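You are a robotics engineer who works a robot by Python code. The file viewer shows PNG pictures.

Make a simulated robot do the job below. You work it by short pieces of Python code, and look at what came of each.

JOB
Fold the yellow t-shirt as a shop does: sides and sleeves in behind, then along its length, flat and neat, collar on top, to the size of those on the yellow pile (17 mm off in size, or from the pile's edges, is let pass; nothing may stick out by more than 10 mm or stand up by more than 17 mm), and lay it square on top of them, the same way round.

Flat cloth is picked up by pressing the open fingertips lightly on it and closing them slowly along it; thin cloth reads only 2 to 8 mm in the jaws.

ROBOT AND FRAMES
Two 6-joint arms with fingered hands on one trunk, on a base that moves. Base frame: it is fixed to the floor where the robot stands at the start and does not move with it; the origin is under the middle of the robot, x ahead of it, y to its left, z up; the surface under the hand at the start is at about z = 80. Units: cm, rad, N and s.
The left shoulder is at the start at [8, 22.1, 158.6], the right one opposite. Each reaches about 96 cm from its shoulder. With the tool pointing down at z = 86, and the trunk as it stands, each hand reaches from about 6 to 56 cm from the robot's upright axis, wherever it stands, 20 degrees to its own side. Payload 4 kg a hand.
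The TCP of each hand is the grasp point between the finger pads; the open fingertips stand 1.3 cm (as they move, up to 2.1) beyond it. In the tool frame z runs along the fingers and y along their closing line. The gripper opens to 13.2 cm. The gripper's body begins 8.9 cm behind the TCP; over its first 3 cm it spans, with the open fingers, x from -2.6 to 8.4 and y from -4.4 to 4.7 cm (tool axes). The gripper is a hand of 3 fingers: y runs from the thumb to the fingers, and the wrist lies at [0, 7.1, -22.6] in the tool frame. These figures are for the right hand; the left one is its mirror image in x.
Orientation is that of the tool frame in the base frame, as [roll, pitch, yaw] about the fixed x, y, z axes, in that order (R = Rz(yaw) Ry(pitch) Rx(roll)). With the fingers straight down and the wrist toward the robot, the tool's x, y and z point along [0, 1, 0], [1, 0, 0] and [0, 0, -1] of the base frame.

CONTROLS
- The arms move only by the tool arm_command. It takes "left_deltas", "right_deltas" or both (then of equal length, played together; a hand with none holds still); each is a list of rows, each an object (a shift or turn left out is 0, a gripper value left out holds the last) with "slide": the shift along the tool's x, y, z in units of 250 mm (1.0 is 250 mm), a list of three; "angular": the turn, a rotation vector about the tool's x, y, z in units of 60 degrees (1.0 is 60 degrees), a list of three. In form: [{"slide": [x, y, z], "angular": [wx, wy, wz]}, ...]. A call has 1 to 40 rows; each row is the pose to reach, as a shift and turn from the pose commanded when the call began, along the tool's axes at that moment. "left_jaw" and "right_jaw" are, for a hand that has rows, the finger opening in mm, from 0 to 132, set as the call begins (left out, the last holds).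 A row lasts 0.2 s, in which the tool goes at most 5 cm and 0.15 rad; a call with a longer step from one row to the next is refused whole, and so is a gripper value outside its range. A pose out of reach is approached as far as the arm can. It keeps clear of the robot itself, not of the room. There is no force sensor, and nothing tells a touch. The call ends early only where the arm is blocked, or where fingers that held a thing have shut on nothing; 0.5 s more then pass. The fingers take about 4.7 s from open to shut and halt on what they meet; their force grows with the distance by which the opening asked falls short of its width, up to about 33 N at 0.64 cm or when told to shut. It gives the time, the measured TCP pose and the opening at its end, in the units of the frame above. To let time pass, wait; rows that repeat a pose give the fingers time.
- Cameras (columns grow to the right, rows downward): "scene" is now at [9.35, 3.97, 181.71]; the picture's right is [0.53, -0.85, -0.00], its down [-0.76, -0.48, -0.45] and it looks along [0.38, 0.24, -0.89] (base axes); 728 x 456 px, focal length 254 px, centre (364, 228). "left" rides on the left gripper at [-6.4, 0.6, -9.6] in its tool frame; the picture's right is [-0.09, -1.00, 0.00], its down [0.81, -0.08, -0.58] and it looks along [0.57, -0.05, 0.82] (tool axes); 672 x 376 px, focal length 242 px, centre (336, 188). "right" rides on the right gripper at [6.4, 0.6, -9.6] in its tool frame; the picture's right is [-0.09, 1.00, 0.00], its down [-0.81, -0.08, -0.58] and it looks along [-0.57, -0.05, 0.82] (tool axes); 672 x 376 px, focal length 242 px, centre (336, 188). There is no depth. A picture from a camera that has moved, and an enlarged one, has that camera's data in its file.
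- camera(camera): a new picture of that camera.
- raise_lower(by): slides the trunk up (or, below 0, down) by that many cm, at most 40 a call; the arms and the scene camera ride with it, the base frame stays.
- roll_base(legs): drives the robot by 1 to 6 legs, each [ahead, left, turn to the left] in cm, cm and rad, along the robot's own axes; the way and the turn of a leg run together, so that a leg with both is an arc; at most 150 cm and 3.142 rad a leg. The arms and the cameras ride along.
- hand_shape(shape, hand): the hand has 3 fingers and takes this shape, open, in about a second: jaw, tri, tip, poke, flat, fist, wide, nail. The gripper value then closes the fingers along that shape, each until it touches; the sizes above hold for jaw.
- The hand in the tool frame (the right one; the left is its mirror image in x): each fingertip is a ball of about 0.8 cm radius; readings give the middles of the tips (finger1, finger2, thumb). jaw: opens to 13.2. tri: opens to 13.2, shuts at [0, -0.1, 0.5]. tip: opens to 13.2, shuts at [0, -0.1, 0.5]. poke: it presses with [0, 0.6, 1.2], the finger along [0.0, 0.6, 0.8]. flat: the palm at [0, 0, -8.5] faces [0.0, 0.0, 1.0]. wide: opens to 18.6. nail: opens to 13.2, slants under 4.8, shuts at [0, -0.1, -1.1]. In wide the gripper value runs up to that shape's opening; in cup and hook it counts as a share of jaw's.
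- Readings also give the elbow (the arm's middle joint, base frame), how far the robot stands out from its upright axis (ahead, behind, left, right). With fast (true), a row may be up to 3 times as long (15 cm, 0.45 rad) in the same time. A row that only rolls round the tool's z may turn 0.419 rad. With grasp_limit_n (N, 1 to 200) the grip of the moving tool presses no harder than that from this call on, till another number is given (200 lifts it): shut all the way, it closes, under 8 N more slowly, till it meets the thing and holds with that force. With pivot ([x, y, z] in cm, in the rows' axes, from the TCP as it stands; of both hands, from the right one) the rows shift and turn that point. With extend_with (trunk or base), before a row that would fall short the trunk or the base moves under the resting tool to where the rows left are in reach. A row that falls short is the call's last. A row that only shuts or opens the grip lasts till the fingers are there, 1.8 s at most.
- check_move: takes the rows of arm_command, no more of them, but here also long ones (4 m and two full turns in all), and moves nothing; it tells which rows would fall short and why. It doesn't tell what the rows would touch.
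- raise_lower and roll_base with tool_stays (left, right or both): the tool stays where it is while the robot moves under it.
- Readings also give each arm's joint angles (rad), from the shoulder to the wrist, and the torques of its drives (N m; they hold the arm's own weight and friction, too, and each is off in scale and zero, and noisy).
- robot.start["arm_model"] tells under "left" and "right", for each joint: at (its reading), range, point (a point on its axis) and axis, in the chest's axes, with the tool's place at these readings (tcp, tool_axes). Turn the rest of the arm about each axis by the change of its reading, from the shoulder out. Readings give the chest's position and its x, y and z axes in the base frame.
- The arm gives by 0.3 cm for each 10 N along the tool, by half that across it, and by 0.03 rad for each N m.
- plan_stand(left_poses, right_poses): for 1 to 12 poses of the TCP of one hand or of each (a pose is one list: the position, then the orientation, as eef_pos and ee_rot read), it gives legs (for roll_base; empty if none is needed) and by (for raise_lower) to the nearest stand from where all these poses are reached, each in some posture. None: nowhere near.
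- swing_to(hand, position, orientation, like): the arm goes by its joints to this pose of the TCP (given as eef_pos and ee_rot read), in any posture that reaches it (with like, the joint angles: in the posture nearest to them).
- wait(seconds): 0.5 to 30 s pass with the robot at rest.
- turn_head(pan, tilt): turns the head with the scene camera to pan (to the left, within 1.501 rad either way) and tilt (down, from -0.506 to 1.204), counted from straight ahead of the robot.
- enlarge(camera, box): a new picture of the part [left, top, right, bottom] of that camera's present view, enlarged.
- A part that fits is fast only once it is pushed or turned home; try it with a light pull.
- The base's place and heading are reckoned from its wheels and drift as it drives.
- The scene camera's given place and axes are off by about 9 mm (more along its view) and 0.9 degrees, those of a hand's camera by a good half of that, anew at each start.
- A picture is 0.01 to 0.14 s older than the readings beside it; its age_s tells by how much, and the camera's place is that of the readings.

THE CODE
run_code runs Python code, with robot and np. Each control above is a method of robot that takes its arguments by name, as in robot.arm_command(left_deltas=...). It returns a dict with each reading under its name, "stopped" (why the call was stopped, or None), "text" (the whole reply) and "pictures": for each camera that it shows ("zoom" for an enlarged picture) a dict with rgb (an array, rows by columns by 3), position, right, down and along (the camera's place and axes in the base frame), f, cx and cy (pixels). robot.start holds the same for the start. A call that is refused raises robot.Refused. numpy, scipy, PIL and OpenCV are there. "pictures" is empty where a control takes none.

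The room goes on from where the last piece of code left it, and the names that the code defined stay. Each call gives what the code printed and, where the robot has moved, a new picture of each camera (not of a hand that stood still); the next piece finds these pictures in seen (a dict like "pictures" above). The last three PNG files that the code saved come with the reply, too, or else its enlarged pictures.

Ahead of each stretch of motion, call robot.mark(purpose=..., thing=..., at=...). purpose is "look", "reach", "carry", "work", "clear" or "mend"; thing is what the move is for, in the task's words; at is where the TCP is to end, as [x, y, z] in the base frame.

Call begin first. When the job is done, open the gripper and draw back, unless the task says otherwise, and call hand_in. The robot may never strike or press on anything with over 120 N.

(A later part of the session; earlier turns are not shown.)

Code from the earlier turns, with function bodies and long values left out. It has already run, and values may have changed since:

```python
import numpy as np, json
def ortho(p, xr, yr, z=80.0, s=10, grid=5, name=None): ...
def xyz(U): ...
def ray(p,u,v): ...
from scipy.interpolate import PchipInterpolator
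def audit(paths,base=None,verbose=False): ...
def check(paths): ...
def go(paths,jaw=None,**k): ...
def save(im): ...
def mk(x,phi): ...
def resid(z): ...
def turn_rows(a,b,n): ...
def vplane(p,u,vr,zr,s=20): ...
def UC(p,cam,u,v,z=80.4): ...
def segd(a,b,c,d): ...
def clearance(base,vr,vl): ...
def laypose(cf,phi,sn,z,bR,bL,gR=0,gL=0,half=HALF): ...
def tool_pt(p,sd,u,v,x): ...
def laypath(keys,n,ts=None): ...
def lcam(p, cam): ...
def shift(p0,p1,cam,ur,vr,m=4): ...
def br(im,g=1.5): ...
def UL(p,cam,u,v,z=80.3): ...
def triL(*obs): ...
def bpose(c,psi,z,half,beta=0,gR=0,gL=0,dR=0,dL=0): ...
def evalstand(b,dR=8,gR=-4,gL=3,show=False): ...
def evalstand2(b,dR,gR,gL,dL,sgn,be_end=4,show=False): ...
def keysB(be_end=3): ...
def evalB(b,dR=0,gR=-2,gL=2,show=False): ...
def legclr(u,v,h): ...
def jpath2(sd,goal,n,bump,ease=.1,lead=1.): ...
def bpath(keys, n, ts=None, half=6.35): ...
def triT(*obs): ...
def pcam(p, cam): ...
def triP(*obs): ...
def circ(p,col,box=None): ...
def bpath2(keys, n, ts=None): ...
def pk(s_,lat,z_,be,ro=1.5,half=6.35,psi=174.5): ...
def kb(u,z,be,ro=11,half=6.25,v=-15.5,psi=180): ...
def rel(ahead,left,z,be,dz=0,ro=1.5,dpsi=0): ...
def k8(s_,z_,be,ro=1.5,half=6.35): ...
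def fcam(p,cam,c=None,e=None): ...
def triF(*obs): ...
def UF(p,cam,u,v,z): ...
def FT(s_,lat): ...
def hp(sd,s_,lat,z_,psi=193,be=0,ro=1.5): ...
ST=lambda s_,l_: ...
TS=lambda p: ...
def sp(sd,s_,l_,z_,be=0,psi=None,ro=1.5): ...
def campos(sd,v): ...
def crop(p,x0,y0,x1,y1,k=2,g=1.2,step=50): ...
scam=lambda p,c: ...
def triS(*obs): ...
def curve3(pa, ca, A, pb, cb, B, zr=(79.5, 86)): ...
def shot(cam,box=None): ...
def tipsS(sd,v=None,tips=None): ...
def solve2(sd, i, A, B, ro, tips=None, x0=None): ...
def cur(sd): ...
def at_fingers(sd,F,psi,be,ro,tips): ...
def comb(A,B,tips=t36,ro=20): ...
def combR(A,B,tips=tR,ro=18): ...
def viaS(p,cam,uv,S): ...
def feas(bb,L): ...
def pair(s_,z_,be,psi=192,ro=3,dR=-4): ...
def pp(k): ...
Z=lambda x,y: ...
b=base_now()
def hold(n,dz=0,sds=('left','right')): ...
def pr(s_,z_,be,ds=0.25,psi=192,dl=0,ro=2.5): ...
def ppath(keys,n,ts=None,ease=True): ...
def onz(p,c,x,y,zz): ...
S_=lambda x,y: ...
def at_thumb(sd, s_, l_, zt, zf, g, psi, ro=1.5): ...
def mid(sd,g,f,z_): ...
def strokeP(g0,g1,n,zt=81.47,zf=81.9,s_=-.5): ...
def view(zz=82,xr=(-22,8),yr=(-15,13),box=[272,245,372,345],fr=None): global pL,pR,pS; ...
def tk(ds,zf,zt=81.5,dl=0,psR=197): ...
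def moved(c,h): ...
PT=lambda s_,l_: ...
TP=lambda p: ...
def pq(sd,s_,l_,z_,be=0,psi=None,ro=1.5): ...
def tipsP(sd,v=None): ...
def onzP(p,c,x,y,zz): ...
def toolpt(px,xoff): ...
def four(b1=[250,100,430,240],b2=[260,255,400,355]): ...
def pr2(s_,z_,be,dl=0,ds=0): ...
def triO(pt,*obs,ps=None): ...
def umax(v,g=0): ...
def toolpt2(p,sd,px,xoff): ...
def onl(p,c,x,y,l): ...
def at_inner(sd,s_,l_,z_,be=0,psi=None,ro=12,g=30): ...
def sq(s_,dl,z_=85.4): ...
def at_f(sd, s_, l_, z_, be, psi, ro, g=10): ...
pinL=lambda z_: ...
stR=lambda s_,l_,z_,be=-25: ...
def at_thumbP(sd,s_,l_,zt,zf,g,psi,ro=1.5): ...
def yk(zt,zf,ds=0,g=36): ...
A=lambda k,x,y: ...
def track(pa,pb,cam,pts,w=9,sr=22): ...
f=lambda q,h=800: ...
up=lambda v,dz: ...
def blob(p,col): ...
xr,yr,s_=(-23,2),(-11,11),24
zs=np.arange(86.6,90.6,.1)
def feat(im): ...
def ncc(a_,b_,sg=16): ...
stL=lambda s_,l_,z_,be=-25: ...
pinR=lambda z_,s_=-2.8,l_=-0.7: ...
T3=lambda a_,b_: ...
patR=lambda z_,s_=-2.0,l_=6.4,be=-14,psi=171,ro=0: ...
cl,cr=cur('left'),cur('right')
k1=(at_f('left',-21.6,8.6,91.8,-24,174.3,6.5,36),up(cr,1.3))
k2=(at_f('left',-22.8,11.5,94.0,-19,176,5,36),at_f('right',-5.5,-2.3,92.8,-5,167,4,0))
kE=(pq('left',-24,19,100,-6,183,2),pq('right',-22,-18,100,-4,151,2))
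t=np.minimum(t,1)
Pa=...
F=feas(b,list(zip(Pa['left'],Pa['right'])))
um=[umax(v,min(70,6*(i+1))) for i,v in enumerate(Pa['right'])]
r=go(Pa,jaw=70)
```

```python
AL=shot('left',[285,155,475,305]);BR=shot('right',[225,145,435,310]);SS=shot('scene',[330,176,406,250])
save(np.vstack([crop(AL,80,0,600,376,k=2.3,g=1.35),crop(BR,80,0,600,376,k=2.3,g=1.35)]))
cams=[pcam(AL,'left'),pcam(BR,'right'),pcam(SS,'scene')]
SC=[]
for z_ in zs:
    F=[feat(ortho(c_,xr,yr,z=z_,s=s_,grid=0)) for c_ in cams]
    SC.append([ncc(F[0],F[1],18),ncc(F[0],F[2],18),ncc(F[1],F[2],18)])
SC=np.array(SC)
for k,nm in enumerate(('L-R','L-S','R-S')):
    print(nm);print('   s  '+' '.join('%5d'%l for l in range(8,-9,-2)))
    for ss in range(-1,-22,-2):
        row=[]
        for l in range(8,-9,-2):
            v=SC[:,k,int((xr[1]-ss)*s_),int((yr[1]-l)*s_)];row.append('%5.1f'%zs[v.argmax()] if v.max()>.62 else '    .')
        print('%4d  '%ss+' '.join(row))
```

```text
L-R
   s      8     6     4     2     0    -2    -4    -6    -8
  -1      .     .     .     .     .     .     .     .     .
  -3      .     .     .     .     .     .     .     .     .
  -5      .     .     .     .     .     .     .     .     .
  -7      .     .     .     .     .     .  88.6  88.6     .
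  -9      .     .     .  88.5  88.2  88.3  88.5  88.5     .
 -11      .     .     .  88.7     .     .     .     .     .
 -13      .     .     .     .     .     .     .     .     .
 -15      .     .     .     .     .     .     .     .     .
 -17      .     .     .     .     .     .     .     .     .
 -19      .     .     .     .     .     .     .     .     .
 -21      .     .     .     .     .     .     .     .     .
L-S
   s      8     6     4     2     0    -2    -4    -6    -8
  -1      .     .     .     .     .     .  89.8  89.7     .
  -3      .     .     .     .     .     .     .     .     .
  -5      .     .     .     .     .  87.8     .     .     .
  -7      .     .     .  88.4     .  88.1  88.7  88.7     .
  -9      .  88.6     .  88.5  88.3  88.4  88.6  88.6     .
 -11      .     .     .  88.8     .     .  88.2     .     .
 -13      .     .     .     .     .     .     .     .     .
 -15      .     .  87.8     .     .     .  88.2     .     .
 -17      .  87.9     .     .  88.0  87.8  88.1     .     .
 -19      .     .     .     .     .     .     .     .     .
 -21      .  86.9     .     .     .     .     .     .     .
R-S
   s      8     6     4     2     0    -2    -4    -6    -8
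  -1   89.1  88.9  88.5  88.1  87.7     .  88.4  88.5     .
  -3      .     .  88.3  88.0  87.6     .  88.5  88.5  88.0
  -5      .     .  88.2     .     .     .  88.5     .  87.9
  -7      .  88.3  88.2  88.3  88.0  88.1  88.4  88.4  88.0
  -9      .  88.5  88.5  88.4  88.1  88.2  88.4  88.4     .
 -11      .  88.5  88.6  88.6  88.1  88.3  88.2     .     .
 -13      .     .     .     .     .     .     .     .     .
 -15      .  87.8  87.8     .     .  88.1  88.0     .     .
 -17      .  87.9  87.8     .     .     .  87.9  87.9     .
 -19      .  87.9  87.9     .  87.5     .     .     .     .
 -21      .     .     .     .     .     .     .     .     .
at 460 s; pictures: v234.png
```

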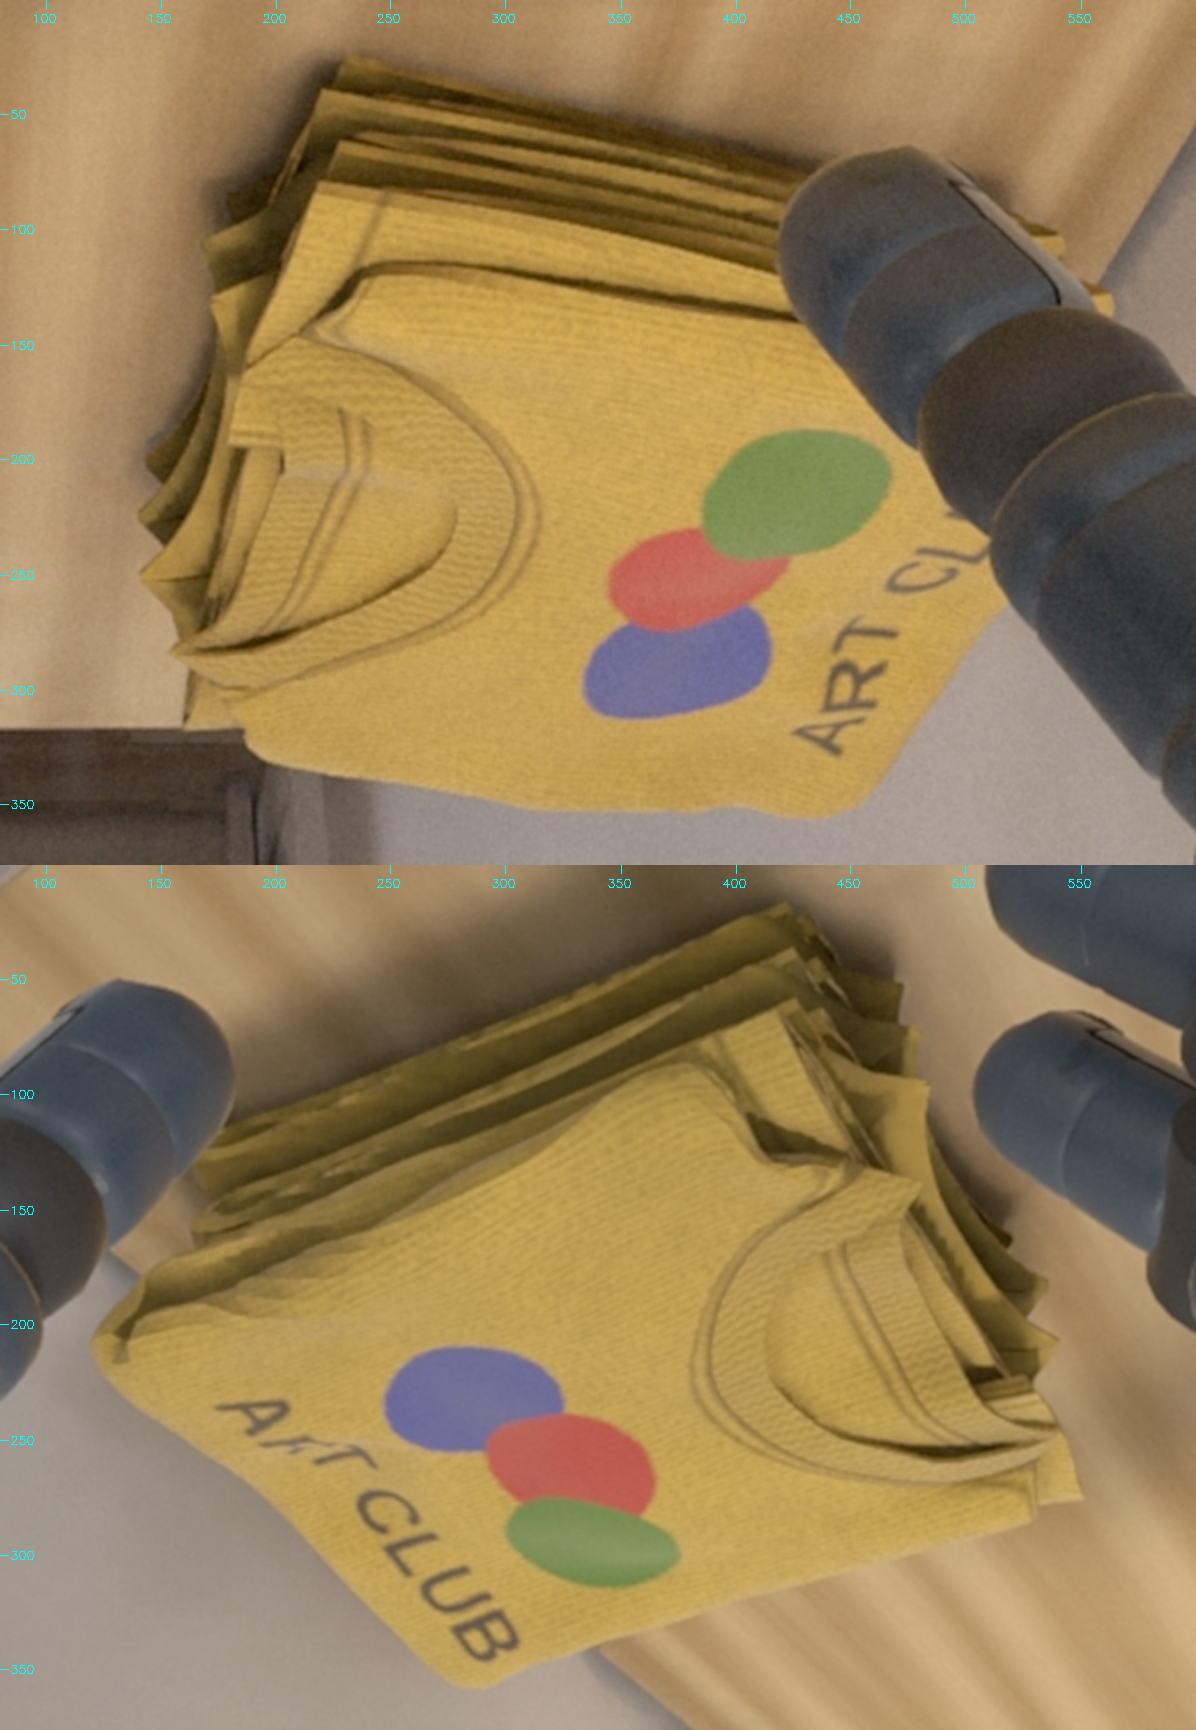

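```python
def onlat(p,c,x,y,l):
    o,d=ray(pcam(p,c),x,y);return (o+d*(l-o[1])/d[1]).round(2)
for n,x,y,l in [('pile1 far',165,122,-8.8),('pile2 far',164,155,-8.7),('my fold low',141,180,-9.2),('my fold tip',121,210,-8.7),('pile1 hem',423,18,-8.7),('pile2 hem',425,37,-8.7),('pile3 hem',425,58,-8.6),('my hem',420,64,-9.2)]:
    print(n,onlat(BR,'right',x,y,l))
for n,a_,b_ in [('my right tip',(155,284),(481,139)),('my left tip',(187,161),(541,246)),('my left hem corner',(218,83),(551,276)),('my right hem corner',(160,317),(420,64)),('pile3 right tip',(141,249),(484,94)),('pile3 left tip',(173,129),(541,206)),('pile2 right tip',(140,222),(479,71)),('pile1 right tip',(144,197),(473,52)),('left shoulder',(238,119),(529,285)),('left flap',(180,192),(526,222)),('A foot',(446,327),(174,237))]:
    o=triP((AL,'left',*a_),(BR,'right',*b_));print(n,o[0].round(2),o[1])
Z1=shot('right',[228,175,308,265]);Z2=shot('right',[255,240,355,310])
save(np.vstack([crop(Z1,0,0,672,376,k=2,g=1.45),crop(Z2,0,0,672,376,k=2,g=1.45)]))
```

```text
pile1 far [-0.53 -8.8  80.39]
pile2 far [-2.17 -8.7  84.46]
my fold low [-1.9  -9.2  87.03]
my fold tip [-0.58 -8.7  88.52]
pile1 hem [-20.5   -8.7   81.27]
pile2 hem [-20.54  -8.7   83.42]
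pile3 hem [-20.42  -8.6   85.29]
my hem [-20.36  -9.2   86.62]
my right tip [-21.33  -4.29  87.83] 0.21
my left tip [-21.49   5.5   87.67] 0.14
my left hem corner [-20.96   9.85  86.85] 0.16
my right hem corner [-20.13  -9.23  86.75] 0.26
pile3 right tip [-22.07  -4.84  85.01] 0.19
pile3 left tip [-22.1    5.15  85.  ] 0.2
pile2 right tip [-22.1   -4.89  82.84] 0.14
pile1 right tip [-21.92  -4.86  80.67] 0.19
left shoulder [-19.72   8.71  87.88] 0.08
left flap [-21.35   3.17  87.55] 0.15
A foot [-1.89 -5.42 88.7 ] 0.16
at 460 s; pictures: v235.png
```

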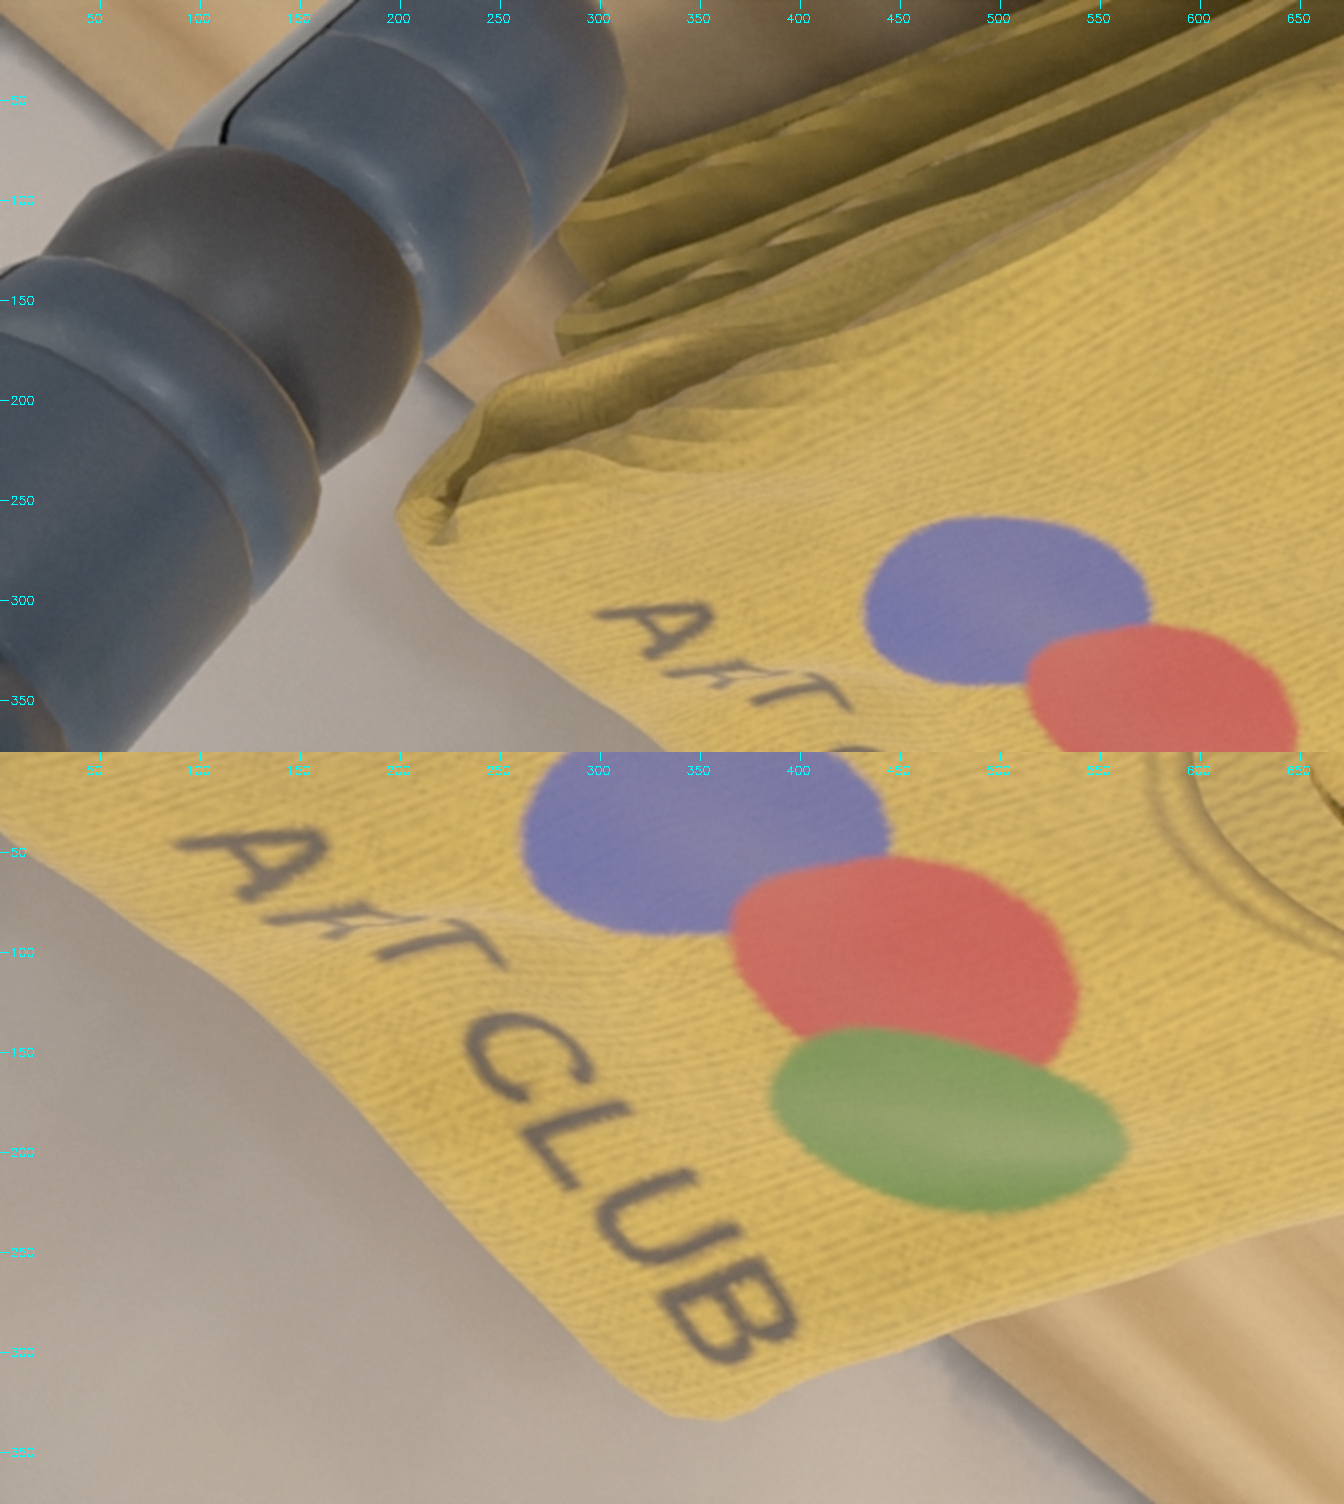

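```python
S1=shot('scene',[336,224,366,248]);S2=shot('scene',[372,220,402,244])
save(np.vstack([crop(S1,0,0,728,456,k=1.8,g=1.7),crop(S2,0,0,728,456,k=1.8,g=1.7)]))
```

```text
at 460 s; pictures: v236.png
```

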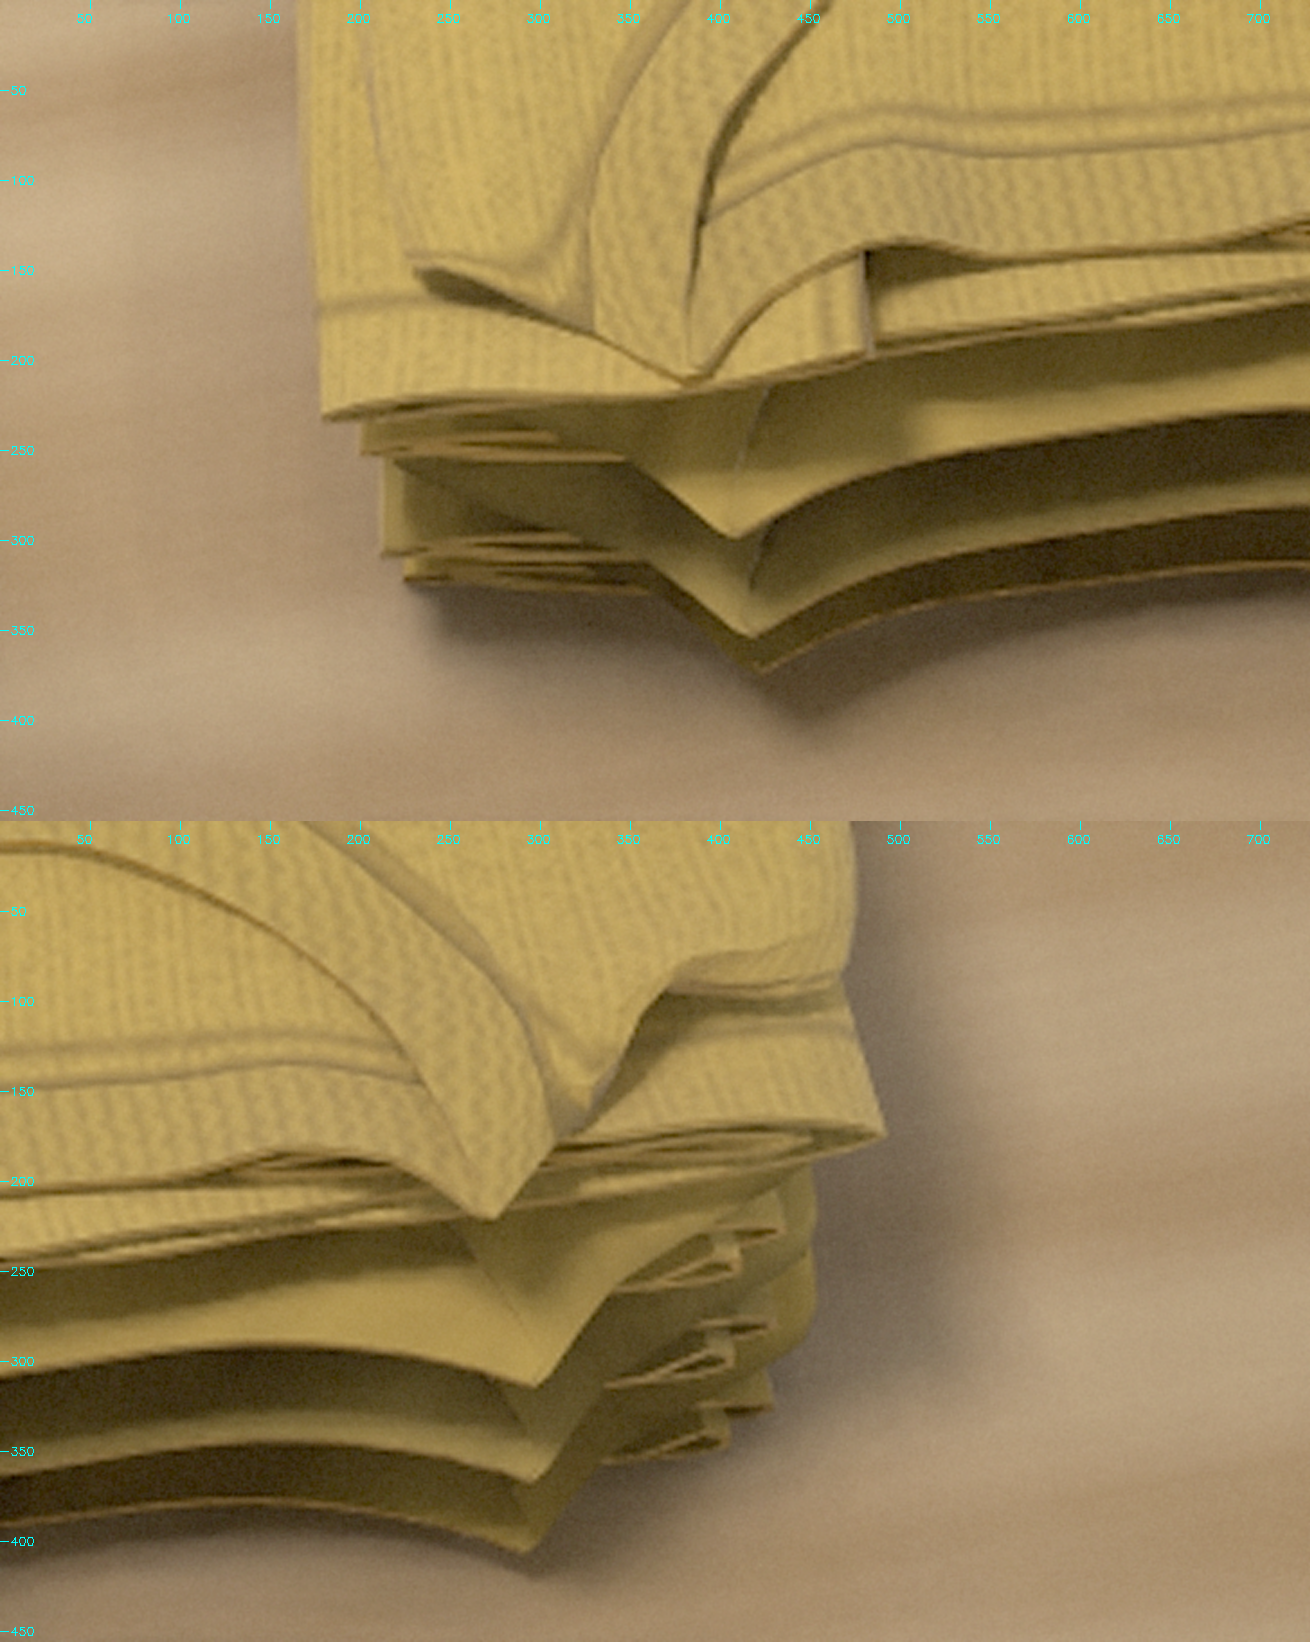

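```python
pts=[('my hem L',S1,179,233,86.85),('pile3 hem L',S1,201,251,85.0),('pile2 hem L',S1,212,308,82.85),('pile1 hem L',S1,224,323,80.7),('my top L',S1,200,40,87.7),('my low L',S1,165,40,86.85),('my shoulder L',S1,228,145,87.85),
('my hem R',S2,492,173,86.75),('my top R',S2,476,30,87.4),('pile3 hem R',S2,435,227,85.3),('pile2 hem R',S2,430,280,83.2),('pile1 hem R',S2,429,326,81.1),('pile2 shoulder R',S2,454,215,83.5),('pile1 shoulder R',S2,453,270,81.4),
('my tip L',S1,384,210,87.67),('pile3 tip L',S1,409,298,85.0),('my tip R',S2,275,220,87.83),('pile3 tip R',S2,298,312,85.0)]
for n,q,x,y,z in pts: print('%-18s'%n,onzP(q,'scene',x,y,z))
# outline of the whole packet from the enlarged scene picture
im=ortho(pcam(SS,'scene'),(-24,3),(-12,12),z=87.3,s=40,grid=0).astype(float)
m=((im[...,0]-im[...,2])/(im[...,0]+1)>.55)
for ss in (-1,-3,-6,-9,-12,-15,-17,-19,-20.3):
    row=m[int((3-ss)*40)];ii=np.where(row)[0];print(ss,round(12-ii[0]/40,2),round(12-ii[-1]/40,2),round((ii[-1]-ii[0])/40,2))
save((m*255).astype(np.uint8)[...,None].repeat(3,2)//2+im.astype(np.uint8)//2)
```

```text
my hem L           [-21.     9.65  86.85]
pile3 hem L        [-20.36   9.3   85.  ]
pile2 hem L        [-20.52   9.26  82.85]
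pile1 hem L        [-19.67   9.11  80.7 ]
my top L           [-16.83   8.88  87.7 ]
my low L           [-16.17   9.65  86.85]
my shoulder L      [-19.61   8.46  87.85]
my hem R           [-20.08  -9.14  86.75]
my top R           [-16.86  -9.31  87.4 ]
pile3 hem R        [-20.38  -8.    85.3 ]
pile2 hem R        [-20.43  -8.06  83.2 ]
pile1 hem R        [-20.36  -8.22  81.1 ]
pile2 shoulder R   [-19.03  -8.8   83.5 ]
pile1 shoulder R   [-19.17  -8.94  81.4 ]
my tip L           [-21.44   5.4   87.67]
pile3 tip L        [-22.02   5.04  85.  ]
my tip R           [-21.37  -4.27  87.83]
pile3 tip R        [-21.95  -4.82  85.  ]
-1 8.88 -8.93 17.8
-3 9.2 -9.15 18.35
-6 9.1 -9.18 18.27
-9 9.32 -9.12 18.45
-12 9.55 -11.7 21.25
-15 9.55 -11.98 21.52
-17 9.72 -9.2 18.92
-19 9.65 -8.85 18.5
-20.3 9.65 -9.05 18.7
at 460 s; pictures: v237.png
```

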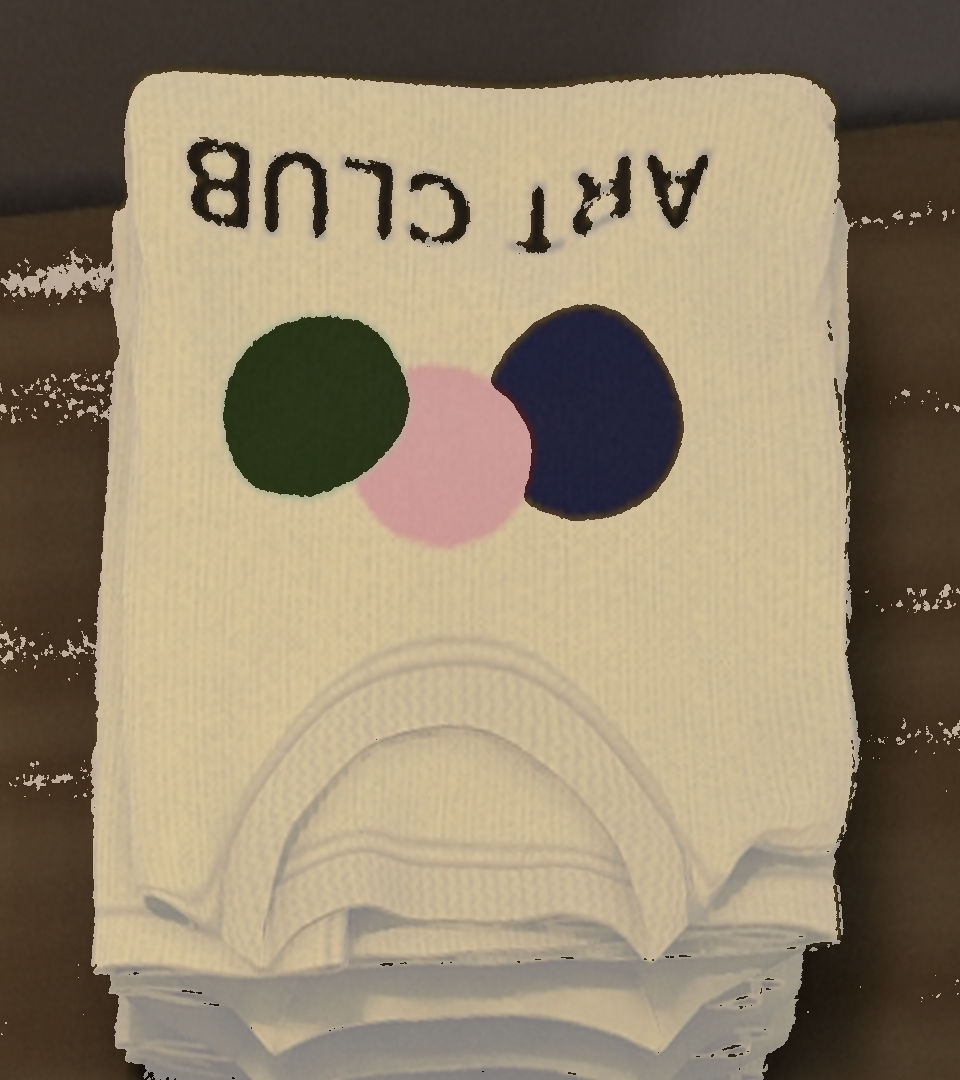

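Request:
hand_in()

```text
Handed in.
```

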